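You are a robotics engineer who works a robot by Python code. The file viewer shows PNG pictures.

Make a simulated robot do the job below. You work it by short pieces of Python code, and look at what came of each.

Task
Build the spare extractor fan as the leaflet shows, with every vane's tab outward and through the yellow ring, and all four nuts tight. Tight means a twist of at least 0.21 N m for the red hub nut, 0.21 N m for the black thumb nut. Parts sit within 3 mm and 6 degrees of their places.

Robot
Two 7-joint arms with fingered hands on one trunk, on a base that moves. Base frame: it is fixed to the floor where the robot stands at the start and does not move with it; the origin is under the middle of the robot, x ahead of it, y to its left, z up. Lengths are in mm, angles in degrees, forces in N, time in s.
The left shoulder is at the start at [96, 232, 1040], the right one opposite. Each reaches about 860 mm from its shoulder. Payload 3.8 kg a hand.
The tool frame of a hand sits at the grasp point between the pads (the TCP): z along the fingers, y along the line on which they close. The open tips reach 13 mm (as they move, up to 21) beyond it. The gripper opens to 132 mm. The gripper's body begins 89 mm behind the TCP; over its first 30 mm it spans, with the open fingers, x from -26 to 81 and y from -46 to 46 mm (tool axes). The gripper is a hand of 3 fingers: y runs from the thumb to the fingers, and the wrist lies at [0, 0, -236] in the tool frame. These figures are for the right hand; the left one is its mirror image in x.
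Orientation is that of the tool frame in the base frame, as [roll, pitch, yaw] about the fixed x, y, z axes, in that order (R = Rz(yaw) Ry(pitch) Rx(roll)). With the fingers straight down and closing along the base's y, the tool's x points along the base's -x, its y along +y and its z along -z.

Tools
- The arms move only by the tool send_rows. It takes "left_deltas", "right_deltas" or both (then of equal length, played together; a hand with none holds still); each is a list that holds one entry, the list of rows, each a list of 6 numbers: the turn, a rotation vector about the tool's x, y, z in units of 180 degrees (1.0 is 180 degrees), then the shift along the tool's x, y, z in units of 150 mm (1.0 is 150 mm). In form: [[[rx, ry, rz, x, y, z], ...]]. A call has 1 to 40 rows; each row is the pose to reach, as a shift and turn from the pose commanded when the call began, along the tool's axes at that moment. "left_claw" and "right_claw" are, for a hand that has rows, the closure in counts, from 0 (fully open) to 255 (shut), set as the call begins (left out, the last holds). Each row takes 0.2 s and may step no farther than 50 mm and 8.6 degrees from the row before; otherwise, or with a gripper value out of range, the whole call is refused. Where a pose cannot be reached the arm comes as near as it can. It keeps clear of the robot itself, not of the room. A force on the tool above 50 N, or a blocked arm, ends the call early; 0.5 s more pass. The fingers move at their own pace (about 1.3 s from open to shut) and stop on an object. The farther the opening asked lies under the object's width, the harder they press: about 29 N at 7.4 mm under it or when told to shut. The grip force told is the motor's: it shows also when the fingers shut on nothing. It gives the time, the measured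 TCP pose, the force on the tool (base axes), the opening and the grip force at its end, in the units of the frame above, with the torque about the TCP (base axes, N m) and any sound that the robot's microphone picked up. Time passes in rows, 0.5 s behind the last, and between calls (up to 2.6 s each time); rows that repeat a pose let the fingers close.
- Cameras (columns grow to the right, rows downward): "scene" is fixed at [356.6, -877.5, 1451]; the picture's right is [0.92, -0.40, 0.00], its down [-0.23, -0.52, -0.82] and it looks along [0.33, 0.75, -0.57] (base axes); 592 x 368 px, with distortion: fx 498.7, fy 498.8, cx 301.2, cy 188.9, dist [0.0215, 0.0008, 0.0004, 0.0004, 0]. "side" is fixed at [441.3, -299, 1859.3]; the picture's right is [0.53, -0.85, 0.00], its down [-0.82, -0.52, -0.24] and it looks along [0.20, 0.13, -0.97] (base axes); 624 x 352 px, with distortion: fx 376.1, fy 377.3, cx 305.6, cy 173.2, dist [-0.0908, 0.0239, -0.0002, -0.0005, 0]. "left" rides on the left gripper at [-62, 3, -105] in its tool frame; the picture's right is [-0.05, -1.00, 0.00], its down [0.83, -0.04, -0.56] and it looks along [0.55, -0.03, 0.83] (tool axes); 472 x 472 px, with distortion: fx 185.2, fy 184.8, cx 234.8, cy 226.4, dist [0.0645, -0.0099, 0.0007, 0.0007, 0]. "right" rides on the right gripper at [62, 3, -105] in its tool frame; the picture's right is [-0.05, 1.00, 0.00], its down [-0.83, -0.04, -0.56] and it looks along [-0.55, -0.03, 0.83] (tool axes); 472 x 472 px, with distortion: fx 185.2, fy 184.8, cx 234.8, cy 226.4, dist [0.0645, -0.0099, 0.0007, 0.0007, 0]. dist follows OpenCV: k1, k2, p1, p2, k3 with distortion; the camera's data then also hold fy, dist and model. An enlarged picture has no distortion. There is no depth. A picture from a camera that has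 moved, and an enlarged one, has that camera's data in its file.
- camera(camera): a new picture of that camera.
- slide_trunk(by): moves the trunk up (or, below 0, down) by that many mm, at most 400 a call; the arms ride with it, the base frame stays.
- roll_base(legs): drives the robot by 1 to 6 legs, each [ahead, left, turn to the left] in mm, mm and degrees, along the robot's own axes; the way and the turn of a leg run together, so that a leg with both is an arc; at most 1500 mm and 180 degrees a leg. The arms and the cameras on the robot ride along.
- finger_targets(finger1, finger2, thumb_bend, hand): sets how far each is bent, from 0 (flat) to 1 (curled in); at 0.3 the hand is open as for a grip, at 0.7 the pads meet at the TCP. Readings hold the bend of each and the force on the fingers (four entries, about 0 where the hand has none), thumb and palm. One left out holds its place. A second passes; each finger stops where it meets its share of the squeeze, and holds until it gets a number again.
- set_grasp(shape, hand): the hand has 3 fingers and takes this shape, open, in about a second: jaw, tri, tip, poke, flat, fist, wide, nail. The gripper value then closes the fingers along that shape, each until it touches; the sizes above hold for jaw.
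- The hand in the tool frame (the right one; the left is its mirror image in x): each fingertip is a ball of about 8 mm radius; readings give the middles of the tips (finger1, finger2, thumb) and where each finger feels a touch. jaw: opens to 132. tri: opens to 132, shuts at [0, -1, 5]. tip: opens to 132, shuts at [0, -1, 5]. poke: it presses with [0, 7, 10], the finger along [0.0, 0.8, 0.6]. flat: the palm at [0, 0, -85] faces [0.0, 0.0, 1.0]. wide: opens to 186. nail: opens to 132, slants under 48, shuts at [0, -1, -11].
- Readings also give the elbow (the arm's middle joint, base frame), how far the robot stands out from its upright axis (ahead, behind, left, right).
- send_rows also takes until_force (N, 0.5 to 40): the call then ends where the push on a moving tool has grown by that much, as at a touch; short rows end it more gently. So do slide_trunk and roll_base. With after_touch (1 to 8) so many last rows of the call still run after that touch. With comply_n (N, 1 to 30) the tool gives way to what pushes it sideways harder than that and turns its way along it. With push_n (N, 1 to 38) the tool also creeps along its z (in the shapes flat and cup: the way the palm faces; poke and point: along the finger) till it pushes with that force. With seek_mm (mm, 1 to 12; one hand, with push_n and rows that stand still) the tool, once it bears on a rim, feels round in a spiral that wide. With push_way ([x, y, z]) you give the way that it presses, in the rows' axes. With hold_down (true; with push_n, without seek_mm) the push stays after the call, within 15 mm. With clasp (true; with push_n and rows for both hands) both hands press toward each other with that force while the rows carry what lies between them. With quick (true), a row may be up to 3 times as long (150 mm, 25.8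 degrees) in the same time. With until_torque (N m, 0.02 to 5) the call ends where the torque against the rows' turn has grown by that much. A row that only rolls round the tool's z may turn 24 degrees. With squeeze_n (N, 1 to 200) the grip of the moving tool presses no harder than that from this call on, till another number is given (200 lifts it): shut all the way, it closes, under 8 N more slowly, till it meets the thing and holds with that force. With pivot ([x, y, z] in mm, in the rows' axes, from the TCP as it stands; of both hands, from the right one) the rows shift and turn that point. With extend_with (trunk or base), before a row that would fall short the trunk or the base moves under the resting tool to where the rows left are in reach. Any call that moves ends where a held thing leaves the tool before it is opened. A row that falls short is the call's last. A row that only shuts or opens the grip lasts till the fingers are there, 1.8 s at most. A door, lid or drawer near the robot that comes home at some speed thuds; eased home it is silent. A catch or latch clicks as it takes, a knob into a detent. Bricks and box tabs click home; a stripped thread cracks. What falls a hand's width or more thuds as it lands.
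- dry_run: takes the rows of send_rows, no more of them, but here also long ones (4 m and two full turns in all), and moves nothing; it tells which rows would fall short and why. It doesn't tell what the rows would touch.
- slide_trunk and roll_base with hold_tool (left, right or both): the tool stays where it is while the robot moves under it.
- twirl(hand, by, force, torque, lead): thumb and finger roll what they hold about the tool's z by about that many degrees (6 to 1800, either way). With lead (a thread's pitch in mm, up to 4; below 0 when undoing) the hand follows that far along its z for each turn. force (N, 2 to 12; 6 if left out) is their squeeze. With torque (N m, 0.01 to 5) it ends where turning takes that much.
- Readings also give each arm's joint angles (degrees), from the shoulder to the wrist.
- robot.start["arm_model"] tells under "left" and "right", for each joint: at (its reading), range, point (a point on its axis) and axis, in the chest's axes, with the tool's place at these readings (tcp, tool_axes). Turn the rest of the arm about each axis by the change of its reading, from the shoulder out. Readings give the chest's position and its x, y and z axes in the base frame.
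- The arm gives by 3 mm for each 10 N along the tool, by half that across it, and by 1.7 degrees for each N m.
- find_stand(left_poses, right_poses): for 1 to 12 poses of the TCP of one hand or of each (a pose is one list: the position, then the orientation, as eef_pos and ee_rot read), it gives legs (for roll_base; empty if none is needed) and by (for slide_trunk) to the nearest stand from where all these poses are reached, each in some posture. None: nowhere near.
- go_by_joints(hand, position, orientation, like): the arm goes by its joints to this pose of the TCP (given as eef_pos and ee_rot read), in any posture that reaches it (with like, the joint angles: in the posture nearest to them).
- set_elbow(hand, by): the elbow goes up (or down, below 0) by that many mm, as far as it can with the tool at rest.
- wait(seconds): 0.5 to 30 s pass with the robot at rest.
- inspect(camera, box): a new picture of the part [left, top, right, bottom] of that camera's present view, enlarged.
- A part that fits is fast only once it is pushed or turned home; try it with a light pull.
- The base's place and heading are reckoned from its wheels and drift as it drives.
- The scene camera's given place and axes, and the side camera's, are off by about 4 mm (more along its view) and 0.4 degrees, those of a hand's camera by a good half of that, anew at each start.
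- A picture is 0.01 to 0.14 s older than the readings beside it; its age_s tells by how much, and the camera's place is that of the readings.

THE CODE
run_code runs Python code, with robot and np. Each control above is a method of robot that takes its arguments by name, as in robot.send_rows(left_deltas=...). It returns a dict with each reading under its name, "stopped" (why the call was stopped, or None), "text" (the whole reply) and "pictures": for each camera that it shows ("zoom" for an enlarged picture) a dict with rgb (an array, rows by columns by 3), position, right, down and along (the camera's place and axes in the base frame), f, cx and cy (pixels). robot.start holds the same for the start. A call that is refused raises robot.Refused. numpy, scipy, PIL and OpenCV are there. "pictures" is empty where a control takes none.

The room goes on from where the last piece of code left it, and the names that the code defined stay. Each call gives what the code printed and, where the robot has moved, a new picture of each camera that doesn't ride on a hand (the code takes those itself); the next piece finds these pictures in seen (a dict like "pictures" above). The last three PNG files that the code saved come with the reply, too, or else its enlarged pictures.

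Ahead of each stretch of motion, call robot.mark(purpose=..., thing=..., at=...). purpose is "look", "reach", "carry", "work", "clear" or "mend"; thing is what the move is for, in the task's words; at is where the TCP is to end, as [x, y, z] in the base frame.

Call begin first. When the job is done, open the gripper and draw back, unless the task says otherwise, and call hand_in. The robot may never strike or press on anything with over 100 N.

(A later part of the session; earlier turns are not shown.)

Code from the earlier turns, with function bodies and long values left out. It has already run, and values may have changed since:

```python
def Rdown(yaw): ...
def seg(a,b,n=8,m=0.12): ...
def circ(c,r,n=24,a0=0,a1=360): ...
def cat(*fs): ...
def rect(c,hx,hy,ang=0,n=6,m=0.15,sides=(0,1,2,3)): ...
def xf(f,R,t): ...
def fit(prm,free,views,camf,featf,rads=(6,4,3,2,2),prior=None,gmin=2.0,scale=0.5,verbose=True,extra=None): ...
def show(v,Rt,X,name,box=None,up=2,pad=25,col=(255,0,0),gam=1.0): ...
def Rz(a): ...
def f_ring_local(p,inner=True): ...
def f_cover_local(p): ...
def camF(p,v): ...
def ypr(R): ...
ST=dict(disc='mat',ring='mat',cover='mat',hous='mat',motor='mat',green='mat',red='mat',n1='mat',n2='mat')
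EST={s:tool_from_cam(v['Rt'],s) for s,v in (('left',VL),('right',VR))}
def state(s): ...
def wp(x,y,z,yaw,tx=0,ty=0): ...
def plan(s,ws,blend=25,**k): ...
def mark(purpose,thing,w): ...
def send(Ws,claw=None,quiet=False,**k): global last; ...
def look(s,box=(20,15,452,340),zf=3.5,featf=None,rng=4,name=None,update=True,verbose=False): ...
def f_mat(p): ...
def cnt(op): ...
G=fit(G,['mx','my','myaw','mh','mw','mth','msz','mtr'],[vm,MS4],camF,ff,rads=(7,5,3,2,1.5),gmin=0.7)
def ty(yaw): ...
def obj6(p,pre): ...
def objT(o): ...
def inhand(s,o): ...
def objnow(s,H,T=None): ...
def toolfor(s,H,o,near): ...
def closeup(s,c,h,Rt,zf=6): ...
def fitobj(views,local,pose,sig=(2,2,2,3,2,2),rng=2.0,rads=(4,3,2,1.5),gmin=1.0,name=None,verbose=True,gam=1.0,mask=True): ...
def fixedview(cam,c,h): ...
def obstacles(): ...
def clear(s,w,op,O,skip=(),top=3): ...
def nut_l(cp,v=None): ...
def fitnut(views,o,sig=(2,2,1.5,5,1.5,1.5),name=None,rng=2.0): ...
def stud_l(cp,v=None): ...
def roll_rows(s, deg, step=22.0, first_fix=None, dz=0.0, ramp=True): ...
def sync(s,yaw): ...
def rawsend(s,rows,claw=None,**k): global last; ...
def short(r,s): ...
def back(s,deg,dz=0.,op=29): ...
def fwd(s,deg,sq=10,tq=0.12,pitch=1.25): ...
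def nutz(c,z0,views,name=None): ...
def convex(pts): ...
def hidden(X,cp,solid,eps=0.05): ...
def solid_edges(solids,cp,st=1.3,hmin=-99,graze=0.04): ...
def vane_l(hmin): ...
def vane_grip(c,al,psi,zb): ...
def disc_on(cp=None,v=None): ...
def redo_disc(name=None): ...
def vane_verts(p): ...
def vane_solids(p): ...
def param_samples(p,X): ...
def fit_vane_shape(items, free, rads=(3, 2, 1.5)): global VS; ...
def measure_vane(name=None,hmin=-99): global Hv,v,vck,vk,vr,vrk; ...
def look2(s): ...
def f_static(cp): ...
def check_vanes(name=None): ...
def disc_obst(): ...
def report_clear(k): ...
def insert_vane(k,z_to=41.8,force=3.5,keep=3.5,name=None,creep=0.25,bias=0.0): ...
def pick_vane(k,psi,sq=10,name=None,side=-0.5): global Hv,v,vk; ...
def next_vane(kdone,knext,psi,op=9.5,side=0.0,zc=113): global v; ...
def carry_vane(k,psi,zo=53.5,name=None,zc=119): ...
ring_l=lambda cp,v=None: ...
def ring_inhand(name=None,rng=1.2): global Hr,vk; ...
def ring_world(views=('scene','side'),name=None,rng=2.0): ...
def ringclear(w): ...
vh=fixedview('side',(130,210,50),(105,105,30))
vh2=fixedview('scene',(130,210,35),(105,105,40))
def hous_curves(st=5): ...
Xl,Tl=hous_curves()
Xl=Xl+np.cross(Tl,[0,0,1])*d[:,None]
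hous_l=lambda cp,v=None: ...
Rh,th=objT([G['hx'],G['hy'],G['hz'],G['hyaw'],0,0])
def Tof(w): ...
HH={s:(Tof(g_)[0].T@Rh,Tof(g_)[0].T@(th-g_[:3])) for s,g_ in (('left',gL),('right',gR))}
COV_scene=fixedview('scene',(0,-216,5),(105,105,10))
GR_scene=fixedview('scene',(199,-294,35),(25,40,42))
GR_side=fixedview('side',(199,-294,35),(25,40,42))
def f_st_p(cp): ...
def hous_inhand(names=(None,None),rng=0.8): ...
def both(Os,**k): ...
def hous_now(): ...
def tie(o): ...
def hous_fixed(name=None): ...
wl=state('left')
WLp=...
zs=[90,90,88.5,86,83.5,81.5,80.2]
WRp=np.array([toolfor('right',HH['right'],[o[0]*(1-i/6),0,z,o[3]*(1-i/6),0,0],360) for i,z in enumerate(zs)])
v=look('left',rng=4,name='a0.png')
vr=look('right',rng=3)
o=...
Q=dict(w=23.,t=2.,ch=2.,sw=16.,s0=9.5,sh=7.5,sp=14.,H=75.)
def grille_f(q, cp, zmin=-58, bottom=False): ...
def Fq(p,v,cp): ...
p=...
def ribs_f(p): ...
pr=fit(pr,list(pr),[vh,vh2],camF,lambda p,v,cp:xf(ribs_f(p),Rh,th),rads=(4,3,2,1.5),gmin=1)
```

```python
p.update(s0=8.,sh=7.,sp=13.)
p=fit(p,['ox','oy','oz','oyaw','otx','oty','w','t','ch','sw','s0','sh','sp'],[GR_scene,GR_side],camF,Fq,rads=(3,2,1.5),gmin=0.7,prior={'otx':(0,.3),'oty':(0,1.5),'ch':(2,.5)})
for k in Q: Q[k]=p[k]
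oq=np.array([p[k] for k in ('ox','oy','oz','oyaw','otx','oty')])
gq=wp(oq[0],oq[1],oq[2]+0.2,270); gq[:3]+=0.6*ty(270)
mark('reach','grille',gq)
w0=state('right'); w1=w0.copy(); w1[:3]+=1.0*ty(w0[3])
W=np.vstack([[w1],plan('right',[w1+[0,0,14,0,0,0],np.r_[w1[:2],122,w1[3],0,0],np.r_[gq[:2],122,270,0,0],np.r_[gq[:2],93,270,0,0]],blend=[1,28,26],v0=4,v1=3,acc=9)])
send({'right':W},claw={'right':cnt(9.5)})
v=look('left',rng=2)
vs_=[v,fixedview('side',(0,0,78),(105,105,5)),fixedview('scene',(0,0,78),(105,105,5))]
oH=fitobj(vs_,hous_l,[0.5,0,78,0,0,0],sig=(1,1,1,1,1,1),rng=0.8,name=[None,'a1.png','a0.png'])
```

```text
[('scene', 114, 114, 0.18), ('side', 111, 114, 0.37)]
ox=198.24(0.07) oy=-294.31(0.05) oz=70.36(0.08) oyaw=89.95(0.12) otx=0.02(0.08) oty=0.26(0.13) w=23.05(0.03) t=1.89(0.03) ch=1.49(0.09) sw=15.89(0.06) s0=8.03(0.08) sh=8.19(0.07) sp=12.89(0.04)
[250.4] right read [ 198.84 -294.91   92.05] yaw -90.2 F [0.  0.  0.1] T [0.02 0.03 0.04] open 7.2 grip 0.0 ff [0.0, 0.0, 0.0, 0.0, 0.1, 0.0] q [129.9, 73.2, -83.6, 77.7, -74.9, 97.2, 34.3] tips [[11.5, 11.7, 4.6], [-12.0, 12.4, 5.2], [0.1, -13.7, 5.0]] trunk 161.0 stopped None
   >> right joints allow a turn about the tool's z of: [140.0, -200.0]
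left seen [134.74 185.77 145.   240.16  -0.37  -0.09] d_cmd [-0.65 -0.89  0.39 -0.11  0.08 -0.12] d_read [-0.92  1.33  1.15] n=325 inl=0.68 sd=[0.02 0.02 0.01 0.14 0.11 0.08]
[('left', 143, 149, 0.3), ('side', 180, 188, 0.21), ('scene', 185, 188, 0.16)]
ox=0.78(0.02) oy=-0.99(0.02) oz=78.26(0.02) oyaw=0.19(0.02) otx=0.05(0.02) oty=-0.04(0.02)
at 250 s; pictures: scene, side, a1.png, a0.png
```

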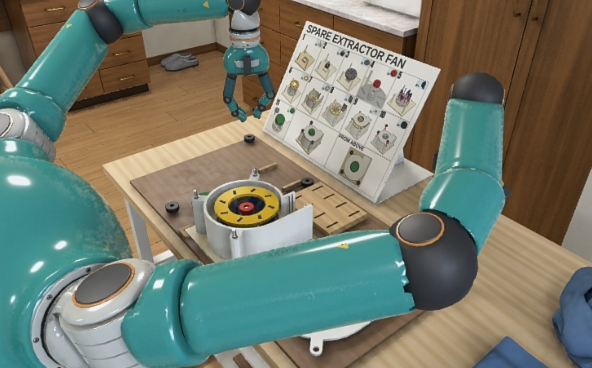

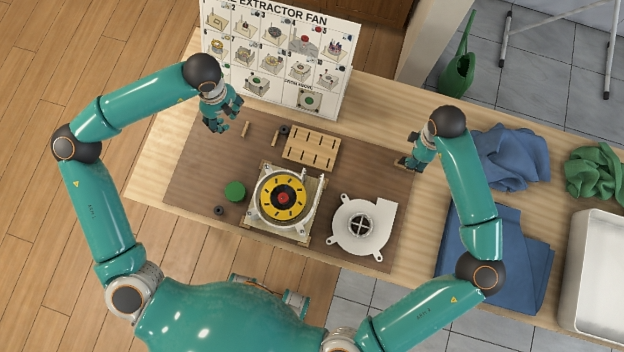

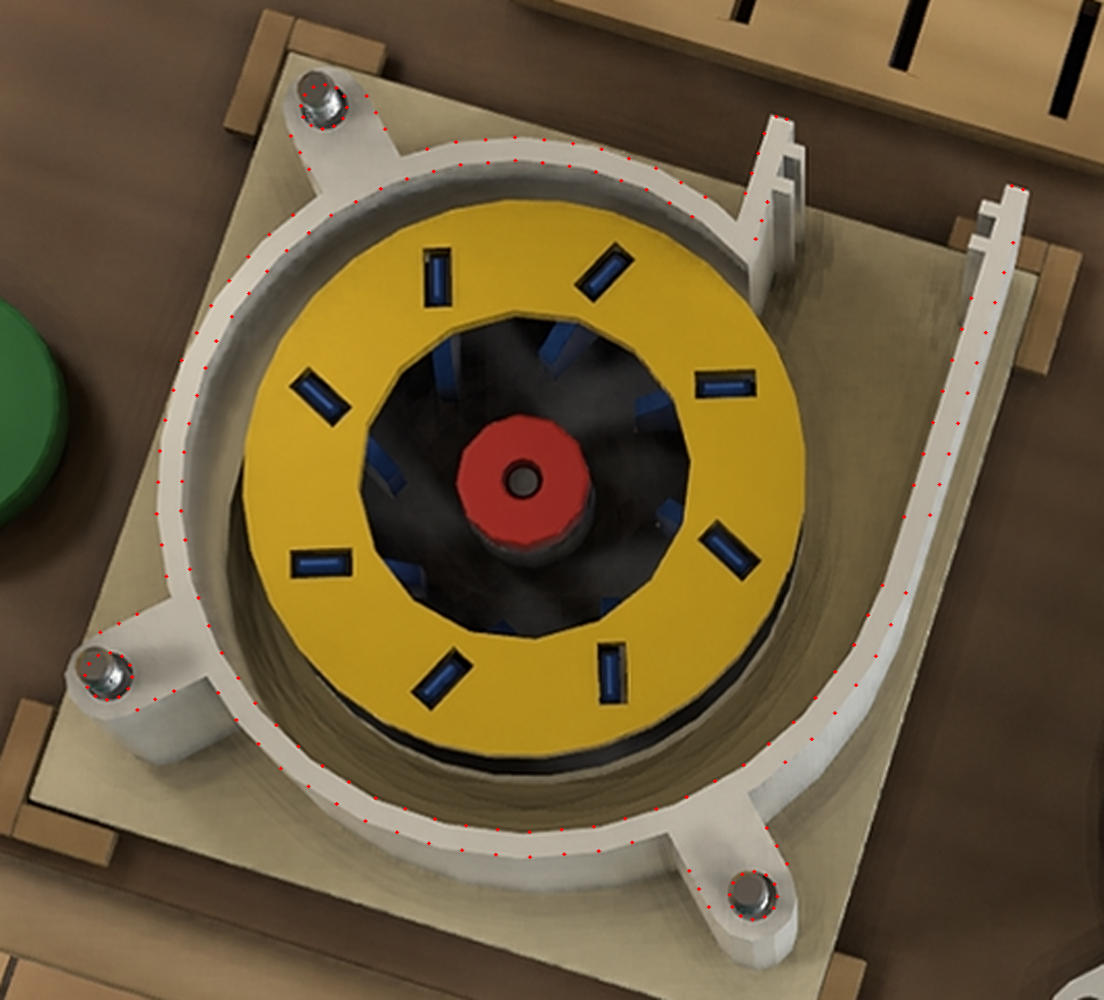

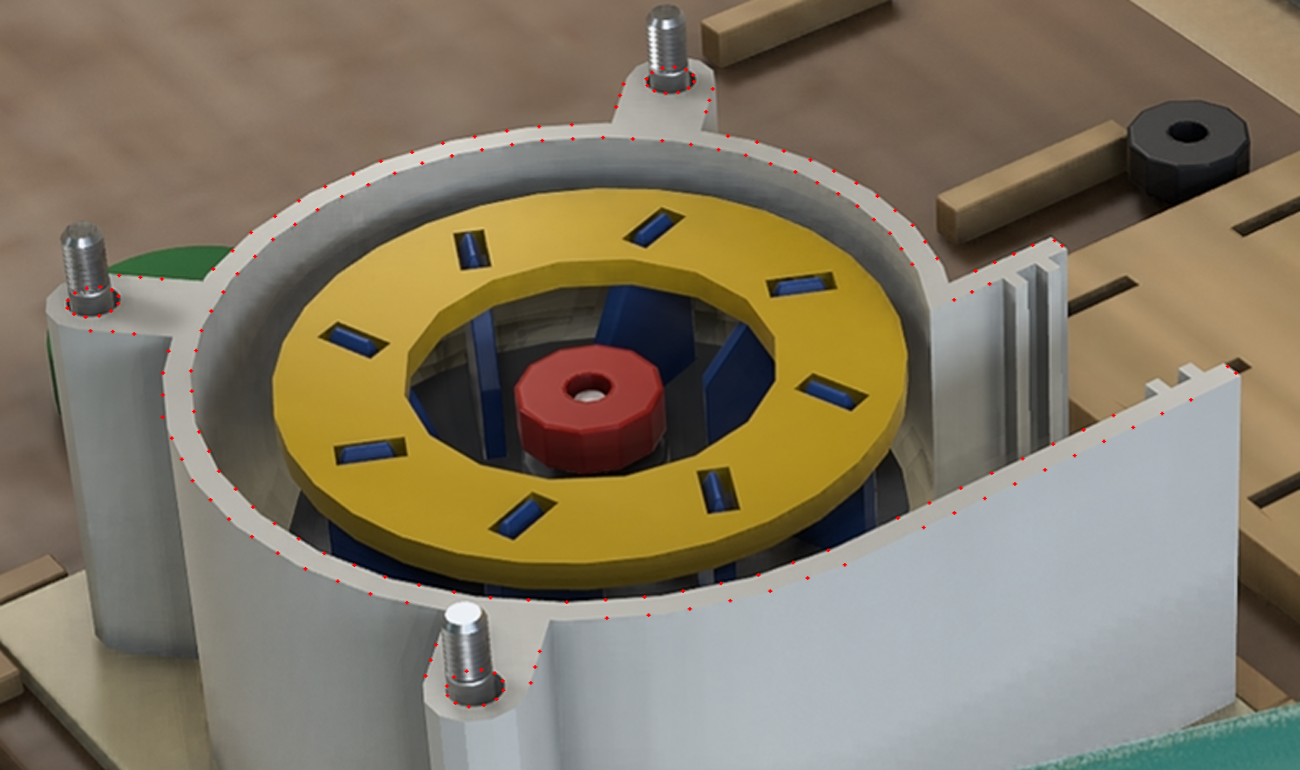

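```python
vS=vs_[1:]
PT={}
for a in 'ABC':
    PT[a]=fitobj(vS,stud_l,[G[a+'x'],G[a+'y'],94.4,0,0,0],sig=(1,1,.5,.01,.01,.01),rng=0.8,verbose=False); print(a,PT[a][:3],PT[a][:2]-[G[a+'x'],G[a+'y']])
o=fitobj(vS,ring_l,[G['yx'],G['yy'],72.4,G['yyaw'],0,0],sig=(1,1,1,1,1,1),rng=0.8); print(G['yx'],G['yy'],G['yyaw'])
```

```text
A [62.6  63.62 94.38] [ 0.44 -0.5 ]
B [-65.47  67.71  94.3 ] [ 0.47 -0.46]
C [-69.48 -72.36  94.13] [ 0.53 -0.38]
[('side', 110, 112, 0.14), ('scene', 112, 112, 0.08)]
ox=1.15(0.03) oy=-1.07(0.03) oz=72.31(0.04) oyaw=-0.63(0.03) otx=0.04(0.04) oty=-0.02(0.04)
0.9429872077783231 -0.2753906604698282 -0.9159406719692754
at 250 s; pictures: none, as the robot has not moved
```

```python
PO=np.array([0.48,-0.45,0]); G.update(yx=o[0],yy=o[1],yyaw=o[3],redx=G['redx']+0.4,redy=G['redy']-0.6,hx=oH[0],hy=oH[1],hz=oH[2],hyaw=oH[3]); ST['hous']='on'
HF2=cat((Xl,Tl),ribs_f(pr))
def f_static(cp):
    p=G; fs=[xf(rect([0,0,0],90,90,0,14,0.17),np.eye(3),PO),rect([p['rx'],p['ry'],p['rz']],p['rhx'],p['rhy'],p['ryaw'],14,0.06),f_mat(p)]
    if ST['cover']!='on':
        fs+=[xf(f_ring_local(p),Rz(p['yyaw']),[p['yx'],p['yy'],p['yz']]),xf(HF2,Rz(p['hyaw']),[p['hx'],p['hy'],p['hz']])]
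    if ST['cover'] in('mat','on'): fs.append(xf(f_cover_local(p),Rz(p['cyaw']),[p['cx'],p['cy'],p['cz']]))
    for a in 'ABC':
        if ST.get('post'+a,'free')=='free': fs.append(xf(stud_l(cp-PT[a][:3]),np.eye(3),PT[a][:3]))
    if ST['green']=='mat': fs.append(circ([p['gx'],p['gy'],p['gz']],p['gR'],20))
    for n in ('n1','n2','n3'):
        if ST[n] in('mat','on'): fs.append(circ([p[n+'x'],p[n+'y'],p[n+'z']],p['nhr'],12))
    return cat(*fs)
o3=fitnut([fixedview('side',(206.5,312.8,5),(20,20,8)),fixedview('scene',(206.5,312.8,5),(20,20,8))],[206.5,312.8,9.5,0,0,0],sig=(2,2,.3,5,.1,.1),rng=3); G.update(n3x=o3[0],n3y=o3[1]); 
Q['H']=76.; grille_l=lambda cp,v=None: grille_f(Q,cp)
def f_st_q(cp):
    R,t=objT(oq); return cat(f_static(cp),xf(grille_f(Q,R.T@(cp-t)),R,t))
vr=look('right',rng=4,name='a0.png')
vk=closeup('right',oq[:3]-[0,0,25],(8,28,32),vr['Rt'])
o=fitobj([vk,fixedview('side',oq[:3]-[0,0,25],(15,30,32))],grille_l,oq,sig=(1,1,1,1,.5,1),rng=1.2,gmin=0.7,name=['a1.png',None],gam=0.6)
```

```text
[('side', 22, 24, 0.68), ('scene', 66, 67, 0.25)]
ox=208.93(0.11) oy=311.83(0.15) oz=9.65(0.11) oyaw=8.10(1.34) otx=-0.06(0.10) oty=0.01(0.10)
right seen [ 197.67 -295.22   92.55  269.75    0.03    0.06] d_cmd [ 0.02 -0.91 -0.45 -0.25  0.03  0.06] d_read [-1.18 -0.31  0.5 ] n=166 inl=0.83 sd=[0.03 0.02 0.02 0.12 0.1  0.13]
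[('right', 45, 46, 0.3), ('side', 43, 45, 0.19)]
ox=198.27(0.02) oy=-294.25(0.05) oz=70.66(0.11) oyaw=89.82(0.09) otx=-0.15(0.10) oty=-0.03(0.06)
at 250 s; pictures: a0.png, a1.png
```

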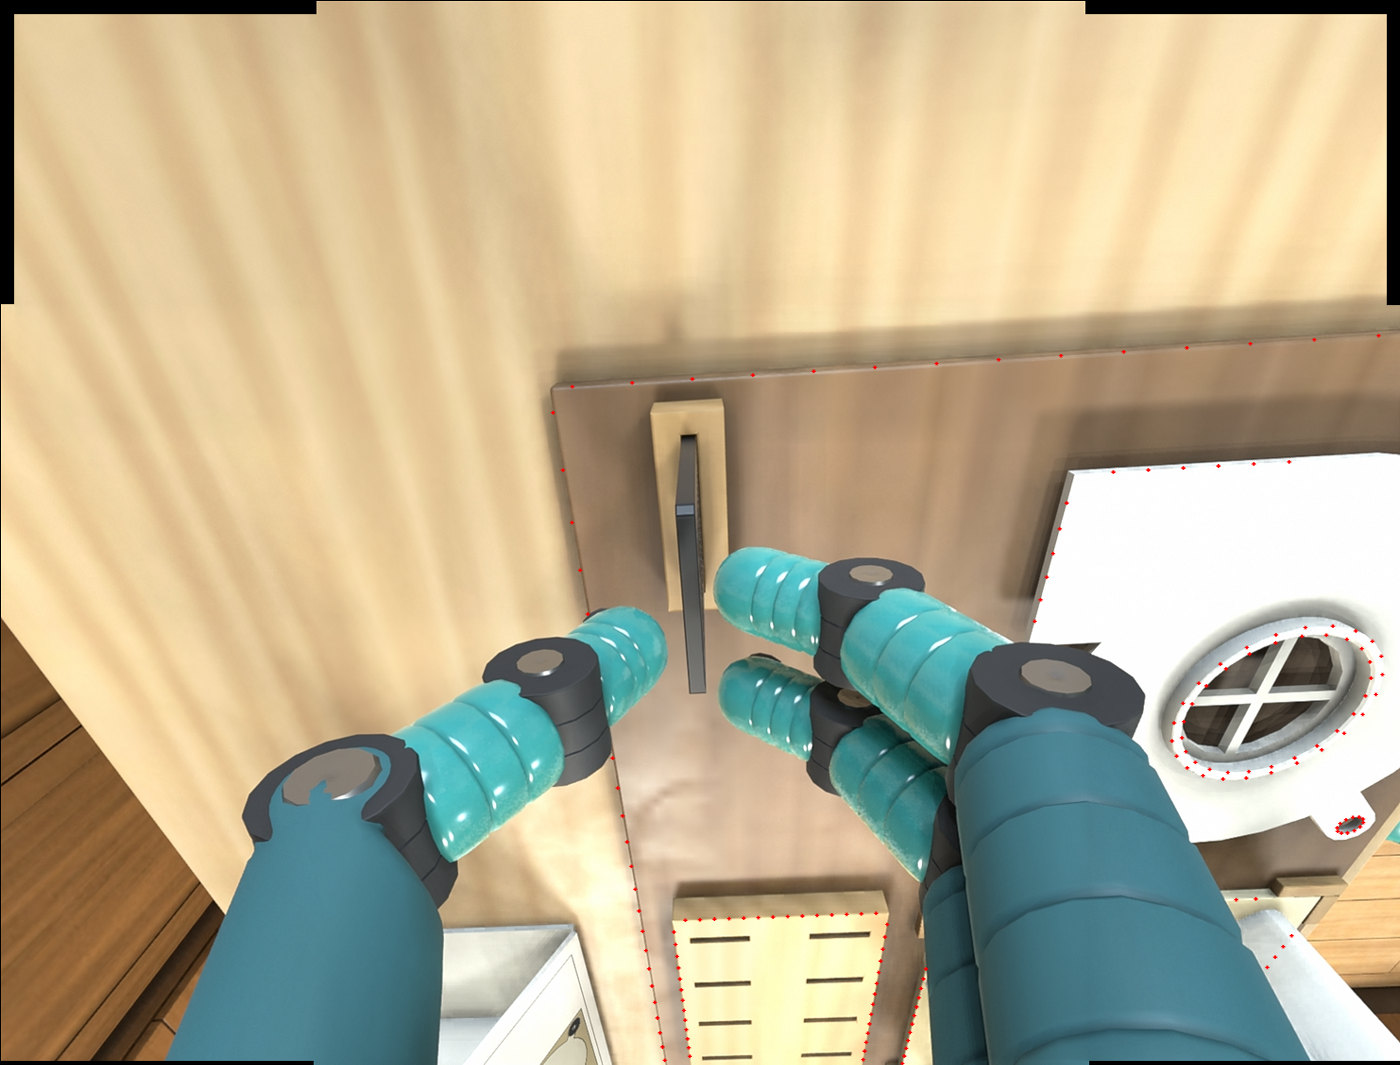

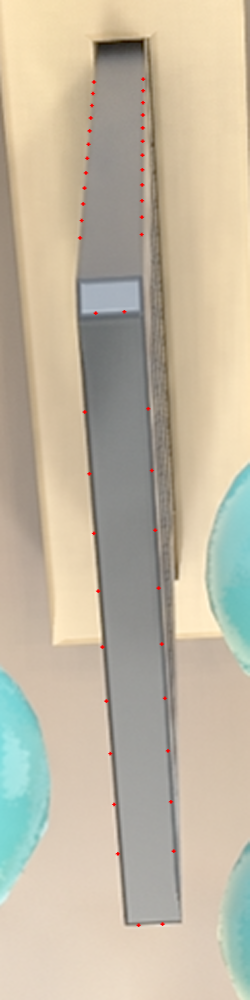

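```python
oq=o.copy(); gq=wp(oq[0],oq[1],70.8,oq[3]+180); gq[:3]+=0.5*ty(270)
w=state('right'); send({'right':np.array([w+(gq-w)*x for x in (.15,.45,.75,.93,1)])},claw={'right':cnt(13)},quiet=True)
send({'right':np.array([state('right')])},claw={'right':255},squeeze_n=12)
vr=look('right',rng=2)
def grille_meas(o,name=None,bottom=False,extra=(),zmin=-58,sig=(.7,.7,.7,1,1,2),rng=0.8):
    global Hq,vk
    c=o[:3]-[0,0,36]; vk=closeup('right',c,(8,28,42),vr['Rt'])
    vs=[vk,fixedview('side',c,(15,30,42))]+list(extra)
    o=fitobj(vs,lambda cp,v:grille_f(Q,cp,zmin,bottom),o,sig=sig,rng=rng,gmin=0.7,name=name,gam=0.6); Hq=inhand('right',o); print('in hand',Hq[1],ypr(Hq[0]@Rdown(0))); return o
o=grille_meas(oq,['a1.png',None])
```

```text
[252.7] right read [ 198.24 -294.45   70.75] yaw -90.1 F [ 0.49  0.7  -0.6 ] T [ 0.01 -0.    0.  ] open 0.0 grip 12.2 ff [1.5, 2.4, 0.0, 0.0, 3.9, 0.0] q [127.6, 73.6, -83.8, 79.5, -75.6, 94.6, 35.0] tips [[12.1, 9.3, 5.6], [-11.8, 8.1, 6.7], [0.0, -8.9, 5.4]] trunk 161.0 stopped None
   >> right joints allow a turn about the tool's z of: [140.0, -200.0]
right seen [ 197.63 -294.45   70.27  269.82    0.08    0.11] d_cmd [-0.14 -0.2  -0.53  0.01  0.08  0.11] d_read [-0.61 -0.01 -0.48] n=127 inl=0.80 sd=[0.03 0.02 0.02 0.12 0.09 0.12]
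[('right', 38, 38, 0.26), ('side', 36, 36, 0.2)]
ox=198.10(0.02) oy=-294.24(0.05) oz=70.38(0.09) oyaw=89.21(0.08) otx=0.02(0.08) oty=-0.10(0.06)
in hand [-0.22 -0.47 -0.11] [  -0.21   -0.06 -179.39]
at 253 s; pictures: scene, side, a1.png
```

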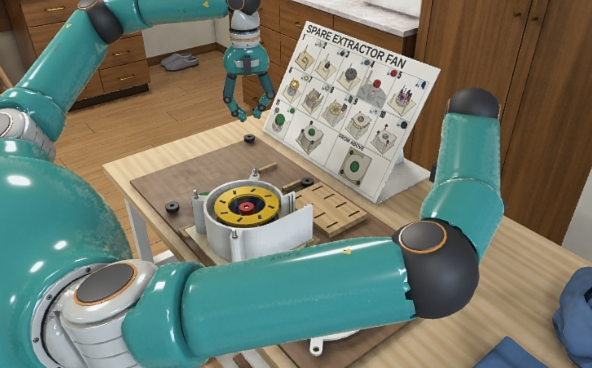

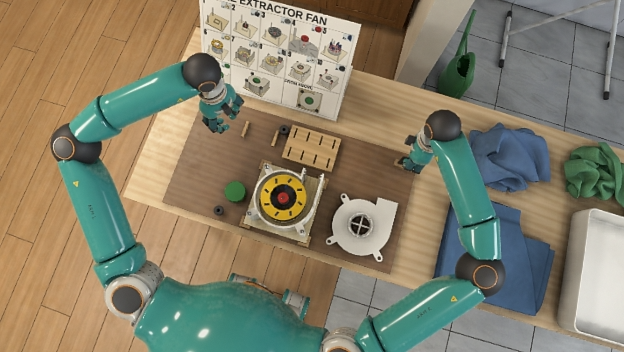

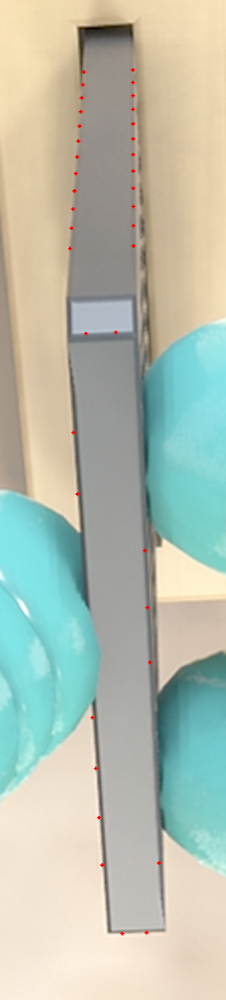

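```python
RH,tH=objT([G['hx'],G['hy'],G['hz'],G['hyaw'],0,0]); gc=RH@np.array([(pr['ru2']+pr['ru3'])/2,(pr['rv1']+pr['rv2'])/2+0.05,0])+tH; print(gc)
w0=state('right'); wt=wp(gc[0]-0.5,gc[1]-0.2,161,270+G['hyaw']+0.5)
mark('carry','grille',wt-[0,0,84,0,0,0])
W=plan('right',[w0+[0,0,22,0,0,0],np.r_[w0[:2],176,w0[3],0,0],np.r_[wt[:2],176,wt[3:]],wt],blend=[1,70,14],v0=3.5,v1=3,acc=7)
print(len(W),np.round(W[:,:3]))
send({'right':W})
vr=look('right',rng=4,name='a2.png'); v=look('left',rng=2)
o=objnow('right',Hq); c=o[:3]-[0,0,36]
vl=closeup('left',c,(15,30,44),v['Rt']); vc=fixedview('scene',c,(15,30,44))
o=grille_meas(o,['a0.png',None,'a1.png',None],bottom=False,zmin=-72,extra=[vl,vc],sig=(.7,.7,.7,1,1.5,3))
show(vc,vc['Rt'],None,'a2.png',box=[0,0,3000,3000],up=None,gam=0.6)
```

```text
[ 79.07 -56.35  78.26]
15 [[ 198. -294.   77.]
 [ 198. -294.   91.]
 [ 198. -294.  111.]
 [ 198. -294.  138.]
 [ 190. -279.  165.]
 [ 174. -248.  175.]
 [ 158. -215.  176.]
 [ 141. -181.  176.]
 [ 125. -148.  176.]
 [ 110. -119.  176.]
 [  98.  -95.  176.]
 [  88.  -76.  176.]
 [  81.  -61.  175.]
 [  79.  -57.  167.]
 [  79.  -57.  161.]]
[256.2] right read [ 79.12 -57.42 160.85] yaw -89.2 F [-0.3  -0.75 -0.9 ] T [ 0.01  0.02 -0.01] open 0.0 grip 12.3 ff [5.4, 5.8, 0.0, 0.0, 11.2, 0.1] q [144.6, 54.1, -80.4, 94.4, -63.0, 97.6, 73.1] tips [[12.8, 8.1, 4.9], [-11.6, 7.4, 4.6], [0.0, -7.5, 3.8]] trunk 161.0 stopped None
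   >> right joints allow a turn about the tool's z of: [110.0, -250.0]
right seen [ 77.96 -57.02 160.38 270.71  -0.17  -0.18] d_cmd [-0.6  -0.47 -0.62  0.03 -0.17 -0.18] d_read [-1.15  0.4  -0.47] n=400 inl=0.69 sd=[0.01 0.02 0.01 0.07 0.05 0.04]
left seen [135.29 185.43 145.29 240.2   -0.32   0.04] d_cmd [ 0.55 -0.34  0.29  0.04  0.06  0.14] d_read [-0.37  0.98  1.25] n=501 inl=0.75 sd=[0.01 0.02 0.01 0.09 0.09 0.06]
[('right', 37, 37, 0.28), ('side', 23, 24, 0.55), ('left', 74, 77, 0.51), ('scene', 5, 6, 0.38)]
ox=77.67(0.02) oy=-56.73(0.03) oz=161.57(0.04) oyaw=89.81(0.05) otx=-0.06(0.07) oty=-2.74(0.04)
in hand [-0.29  0.29 -1.19] [  -2.56    0.08 -179.1 ]
at 256 s; pictures: scene, side, a0.png, a1.png, a2.png
```

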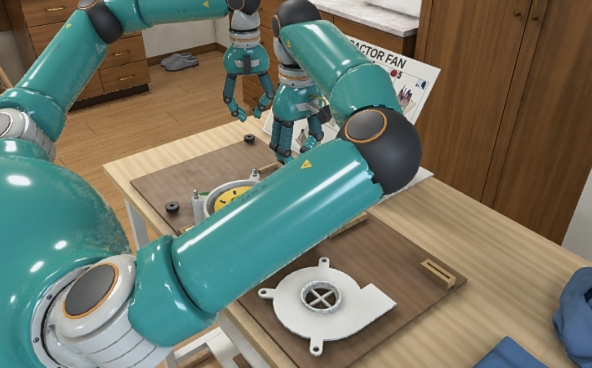

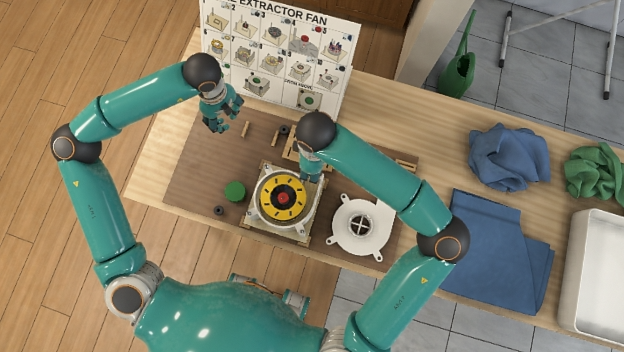

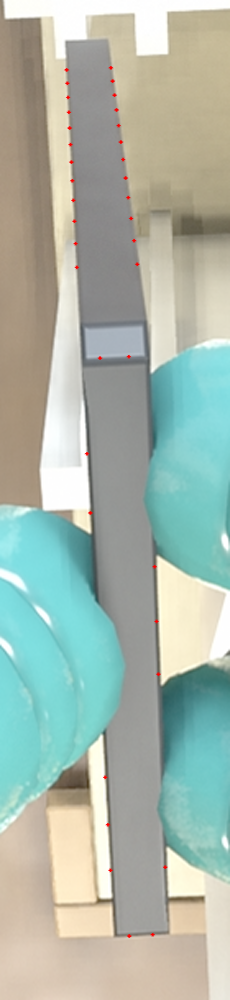

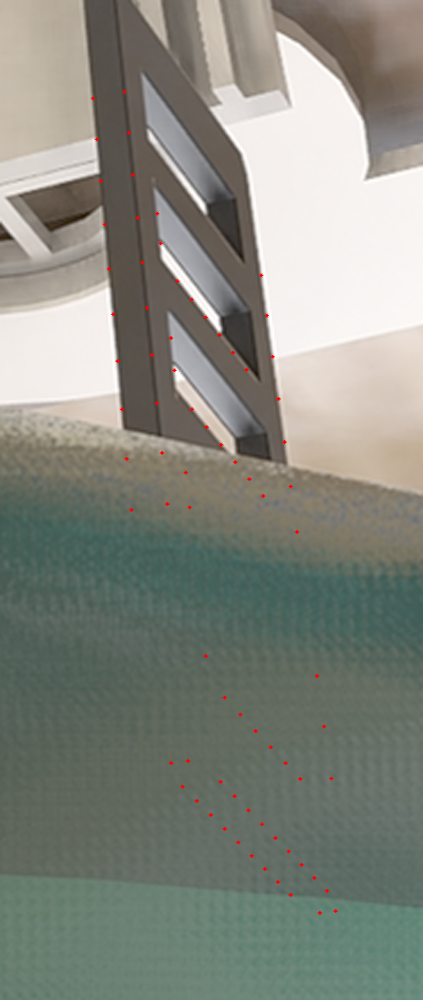

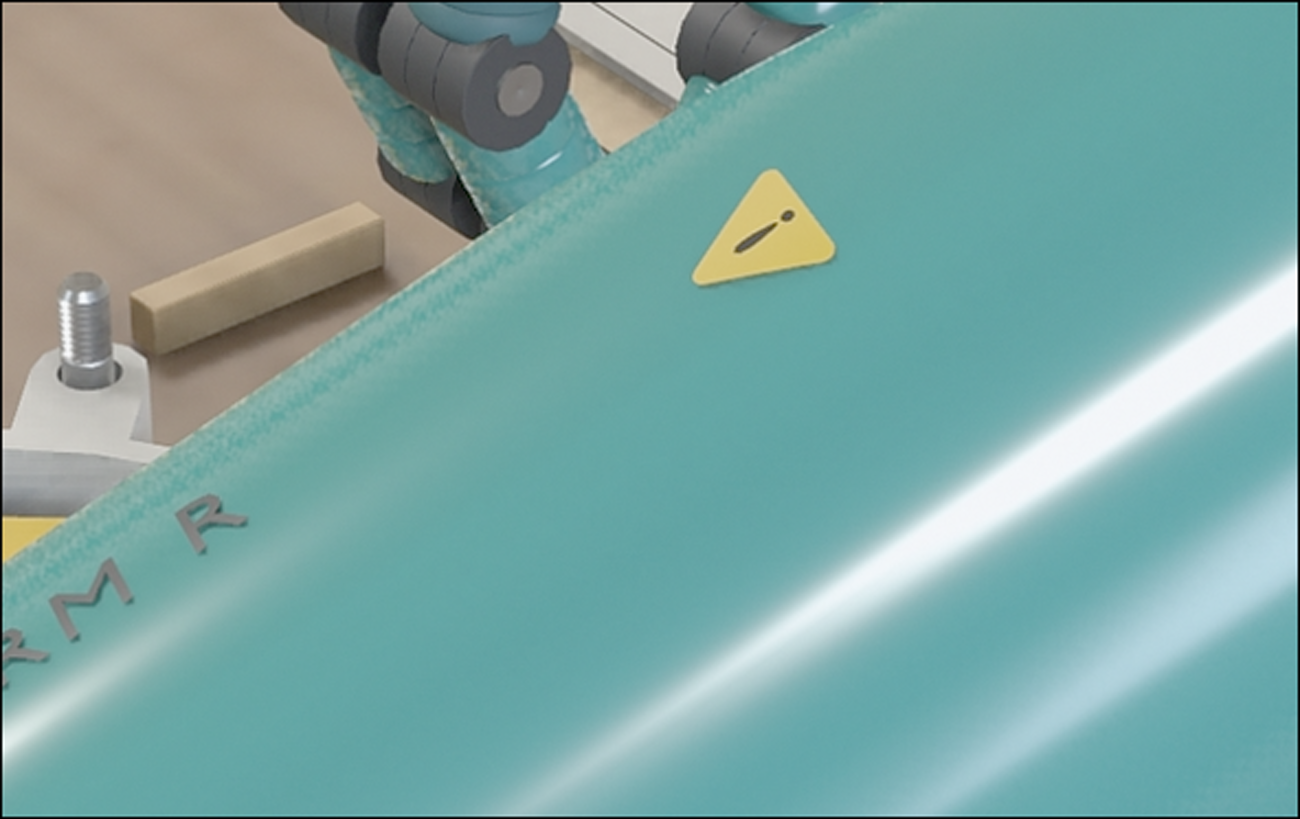

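```python
R,t=objT(o); Xb=xf(grille_f(Q,R.T@(v['Rt'][1]-t),-72,True),R,t)[0]; Xb=Xb[Xb[:,2]<115]
show(vl,vl['Rt'],np.r_[Xb,xf(ribs_f(pr),RH,tH)[0]],'a1.png',up=None,gam=0.6,pad=30)
Xb=xf(grille_f(Q,R.T@(vr['Rt'][1]-t),-72,True),R,t)[0]; Xb=Xb[Xb[:,2]<105]
show(vk,vk['Rt'],np.r_[Xb,xf(ribs_f(pr),RH,tH)[0]],'a0.png',up=None,gam=1.0,pad=30)
```

```text
at 256 s; pictures: a1.png, a0.png
```

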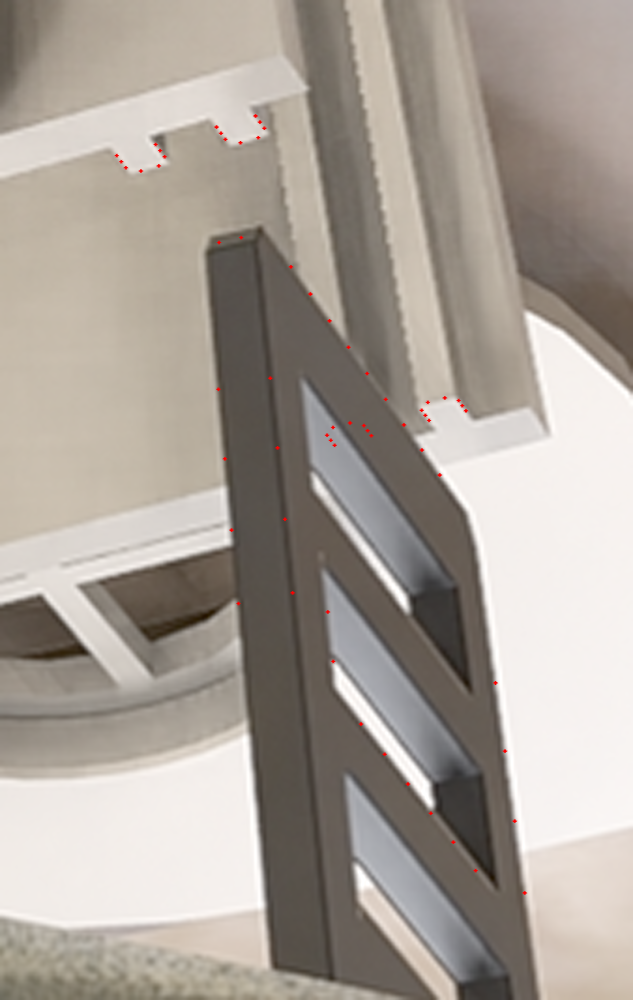

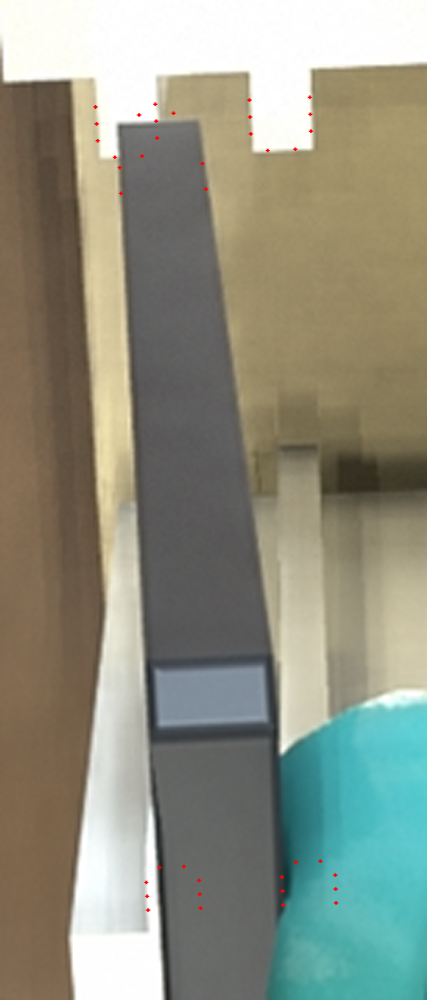

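```python
Q['ch']=1.8
def grille_now(name=(None,None,None)):
    global v,vr,vl,o
    vr=look('right',rng=2); o=objnow('right',Hq); c=o[:3]-[0,0,40]; vl=closeup('left',c,(15,30,44),v['Rt'])
    o=grille_meas(o,None,bottom=True,extra=[vl],sig=(.5,.5,.5,.7,.7,1.5),rng=0.4)
    R,t=objT(o); foot=R@[0,0,-76]+t; print('foot',foot,'off groove',foot[:2]-gc[:2],'yaw off',round(o[3]-90-G['hyaw'],2))
    for v_,n in zip((vk,vl),name):
        if n:
            Xb=xf(grille_f(Q,R.T@(v_['Rt'][1]-t),-72,True),R,t)[0]; Xb=Xb[(Xb[:,2]<105)&(Xb[:,2]>70)]; show(v_,v_['Rt'],np.r_[Xb,xf(ribs_f(pr),RH,tH)[0]],n,up=None,gam=0.8,pad=30)
    return o
w=state('right'); wt=toolfor('right',Hq,[gc[0],gc[1],156.6,90+G['hyaw'],0,0],270); print(w,wt)
send({'right':np.array([w+(wt-w)*x for x in (.3,.75,1)])})
o=grille_now(('a0.png','a1.png'))
```

```text
[ 77.96 -57.02 160.38 270.71  -0.17  -0.18] [ 79.31 -56.63 155.4  271.09  -0.13   2.56]
[257.0] right read [ 80.38 -55.37 156.55] yaw -88.7 F [-0.4   0.83 -0.7 ] T [ 0.02 -0.01  0.02] open 0.0 grip 12.3 ff [5.4, 5.8, 0.1, 0.1, 11.3, 0.1] q [143.5, 53.0, -80.5, 91.9, -61.7, 98.6, 71.4] tips [[12.8, 8.1, 4.9], [-11.6, 7.4, 4.6], [0.0, -7.5, 3.8]] trunk 161.0 stopped None
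   >> right joints allow a turn about the tool's z of: [110.0, -250.0]
right seen [ 78.86 -54.94 155.59 271.22  -0.2    2.58] d_cmd [-0.44  1.7   0.19  0.13 -0.07  0.02] d_read [-1.52  0.44 -0.96] n=407 inl=0.73 sd=[0.01 0.01 0.01 0.07 0.05 0.04]
[('right', 37, 39, 0.39), ('side', 30, 32, 0.46), ('left', 87, 92, 0.39)]
ox=78.62(0.02) oy=-54.60(0.03) oz=156.94(0.04) oyaw=90.30(0.04) otx=-0.53(0.07) oty=-0.00(0.03)
in hand [-0.34  0.3  -1.34] [  -2.57   -0.38 -179.07]
foot [ 78.62 -55.3   80.94] off groove [-0.45  1.05] yaw off 0.12
at 257 s; pictures: scene, side, a0.png, a1.png
```

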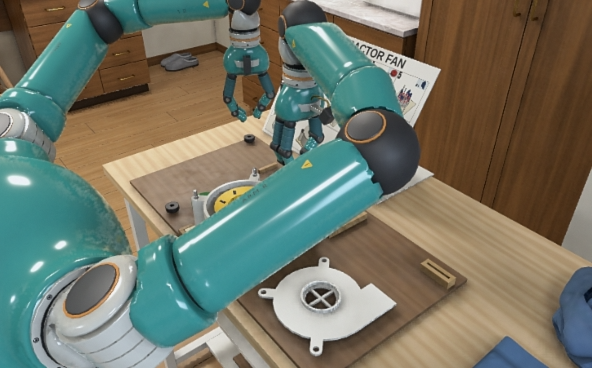

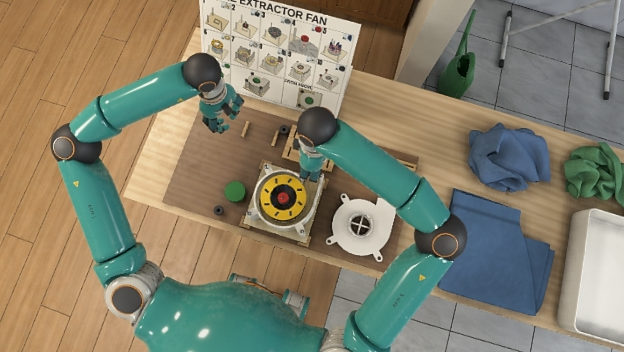

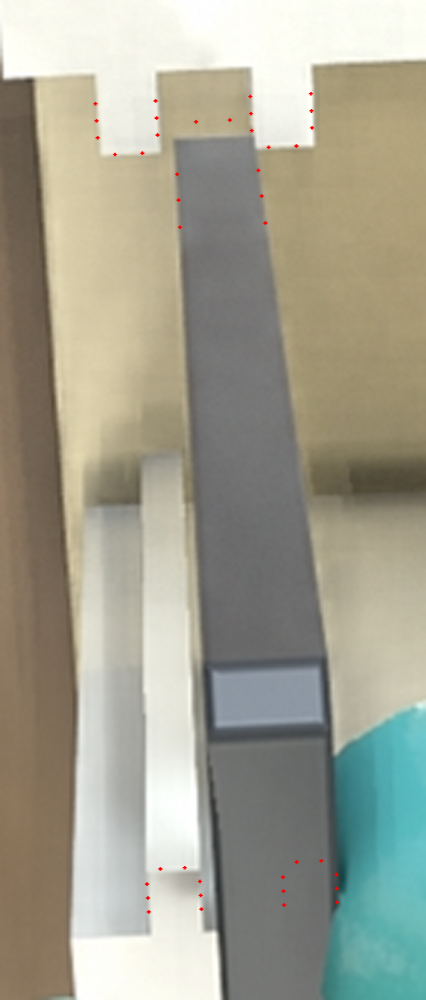

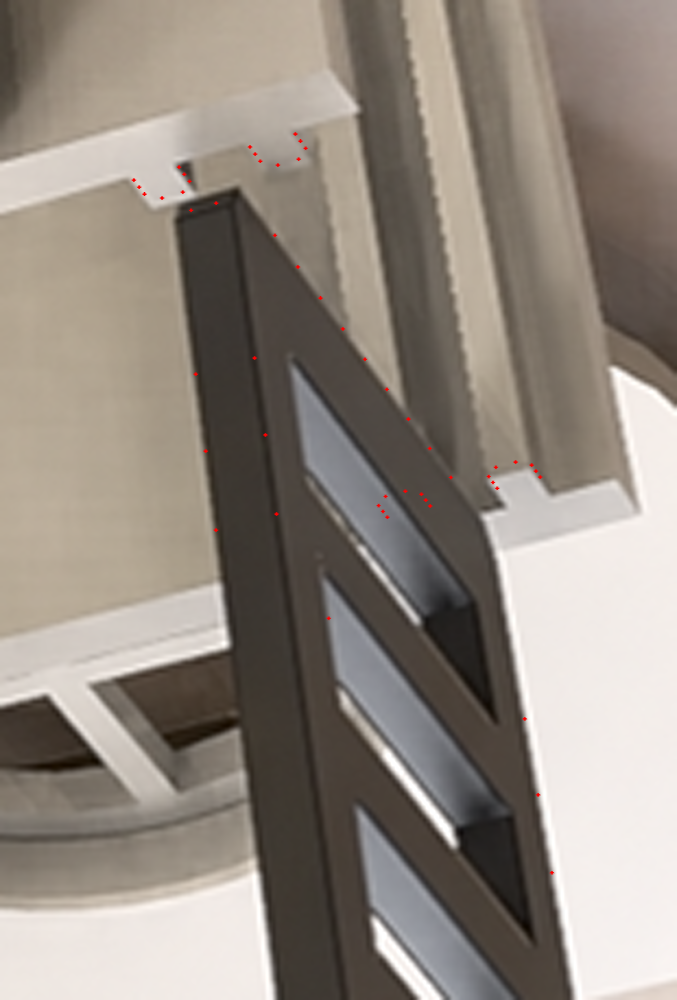

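```python
def grille_now(name=(None,None,None),rng=0.8):
    global v,vr,vl,o
    vr=look('right',rng=2); v=look('left',rng=2); o=objnow('right',Hq); c=o[:3]-[0,0,40]; vl=closeup('left',c,(15,30,44),v['Rt'])
    o=grille_meas(o,None,bottom=True,extra=[vl],sig=(.5,.7,.5,.7,.7,1.5),rng=rng)
    R,t=objT(o); foot=R@[0,0,-76]+t; print('foot',foot,'off groove',foot[:2]-gc[:2],'yaw off',round(o[3]-90-G['hyaw'],2))
    for v_,n in zip((vk,vl),name):
        if n:
            Xb=xf(grille_f(Q,R.T@(v_['Rt'][1]-t),-72,True),R,t)[0]; Xb=Xb[(Xb[:,2]<105)&(Xb[:,2]>70)]; show(v_,v_['Rt'],np.r_[Xb,xf(ribs_f(pr),RH,tH)[0]],n,up=None,gam=0.8,pad=30)
    return o
Hq=(objT([0,0,0,0,0,0])[0]@Hq[0],Hq[1]); R_,t_=EST['right']; Hq=inhand('right',np.r_[o[:4],-0.1,o[5]])
o=grille_now(('a0.png','a1.png'))
```

```text
right seen [ 78.85 -54.92 155.6  271.22  -0.21   2.57] d_cmd [-0.01  0.02  0.01  0.01 -0.01 -0.01] d_read [-1.53  0.45 -0.95] n=407 inl=0.74 sd=[0.01 0.01 0.01 0.07 0.05 0.04]
left seen [135.25 185.61 144.98 240.21  -0.3    0.07] d_cmd [-0.04  0.18 -0.31  0.02  0.02  0.03] d_read [-0.46  0.97  1.23] n=502 inl=0.75 sd=[0.01 0.02 0.01 0.09 0.09 0.06]
[('right', 37, 39, 0.38), ('side', 31, 33, 0.42), ('left', 88, 92, 0.38)]
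ox=78.63(0.02) oy=-54.42(0.03) oz=156.56(0.04) oyaw=90.31(0.04) otx=-0.59(0.07) oty=0.03(0.03)
in hand [-0.5   0.25 -0.96] [  -2.54   -0.44 -179.07]
foot [ 78.6  -55.2   80.57] off groove [-0.47  1.15] yaw off 0.13
at 257 s; pictures: a0.png, a1.png
```

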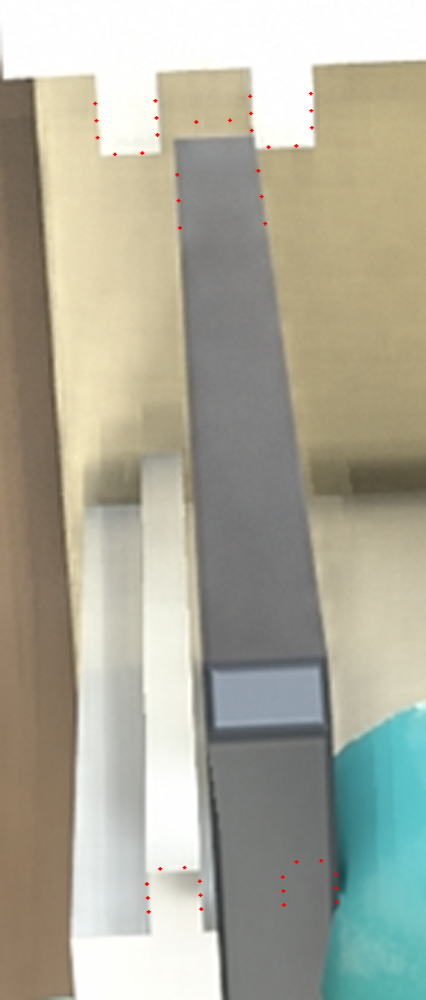

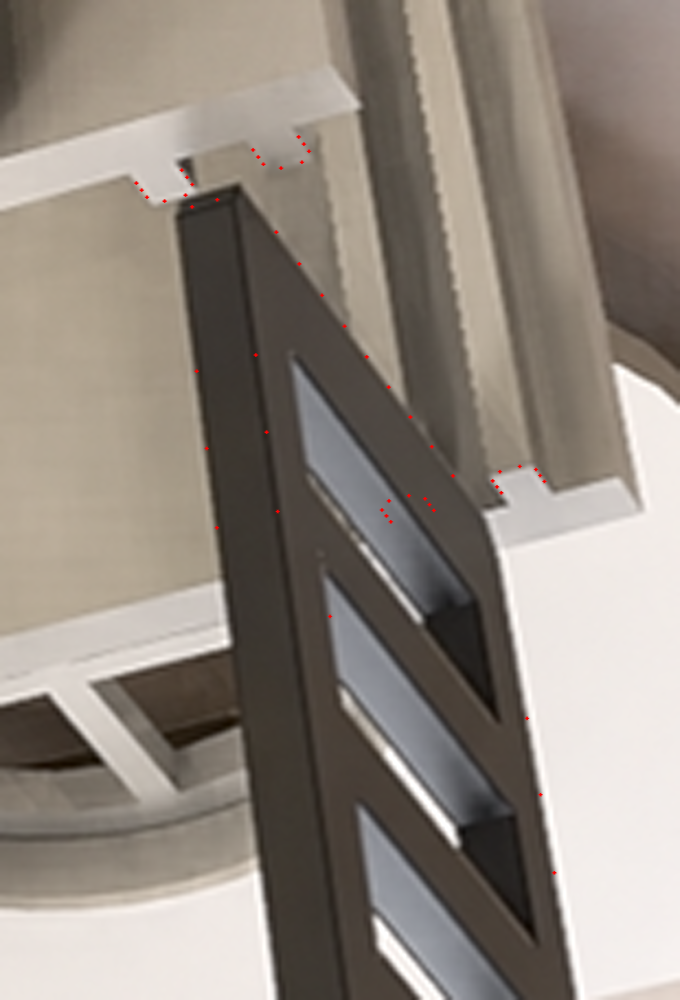

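```python
o[4]=0.1; o[1]=-54.5; Hq=inhand('right',o)
w=state('right'); wt=w+[0.47,-1.8,-1.2,-0.1,0,0]
send({'right':np.array([w+(wt-w)*x for x in (.6,1)])})
vr=look('right',rng=2); o=objnow('right',Hq); vk=closeup('right',o[:3]-[0,0,36],(8,28,42),vr['Rt'])
def grille_r(name='a0.png'):
    global o,Hq,vk
    o=objnow('right',Hq); vk=closeup('right',o[:3]-[0,0,36],(8,28,42),vr['Rt'])
    o=fitobj([vk],lambda cp,v:grille_f(Q,cp,-72,True),o,sig=(.5,.3,.2,.7,.4,1.5),rng=0,rads=(4,3,2,1.5),gmin=0.7); Hq=inhand('right',o)
    R,t=objT(o); foot=R@[0,0,-76]+t; print('foot',foot,'off groove',foot[:2]-gc[:2],'yaw off',round(o[3]-90-G['hyaw'],2))
    Xb=xf(grille_f(Q,R.T@(vk['Rt'][1]-t),-72,True),R,t)[0]; Xb=Xb[(Xb[:,2]>70)]; show(vk,vk['Rt'],np.r_[Xb,xf(ribs_f(pr),RH,tH)[0]],name,up=None,gam=0.9,pad=30)
grille_r()
```

```text
[257.6] right read [ 79.33 -57.79 155.25] yaw -88.8 F [ 0.08  0.7  -0.5 ] T [-0.01 -0.02  0.04] open 0.0 grip 12.3 ff [5.4, 5.8, 0.0, 0.0, 11.1, 0.1] q [143.4, 53.4, -80.5, 92.3, -61.8, 98.5, 71.3] tips [[12.8, 8.1, 4.9], [-11.6, 7.4, 4.6], [0.0, -7.5, 3.8]] trunk 161.0 stopped None
   >> right joints allow a turn about the tool's z of: [110.0, -250.0]
right seen [ 79.11 -57.31 154.63 271.17  -0.21   2.54] d_cmd [-0.21 -0.59  0.23  0.05 -0.01 -0.04] d_read [-0.23  0.48 -0.62] n=401 inl=0.69 sd=[0.01 0.02 0.01 0.07 0.05 0.04]
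[('right', 39, 39, 0.57)]
ox=78.89(0.02) oy=-57.28(0.07) oz=155.87(0.14) oyaw=90.27(0.08) otx=0.35(0.05) oty=0.06(0.06)
foot [ 78.8  -56.81  79.87] off groove [-0.27 -0.46] yaw off 0.08
at 258 s; pictures: scene, side, a0.png
```

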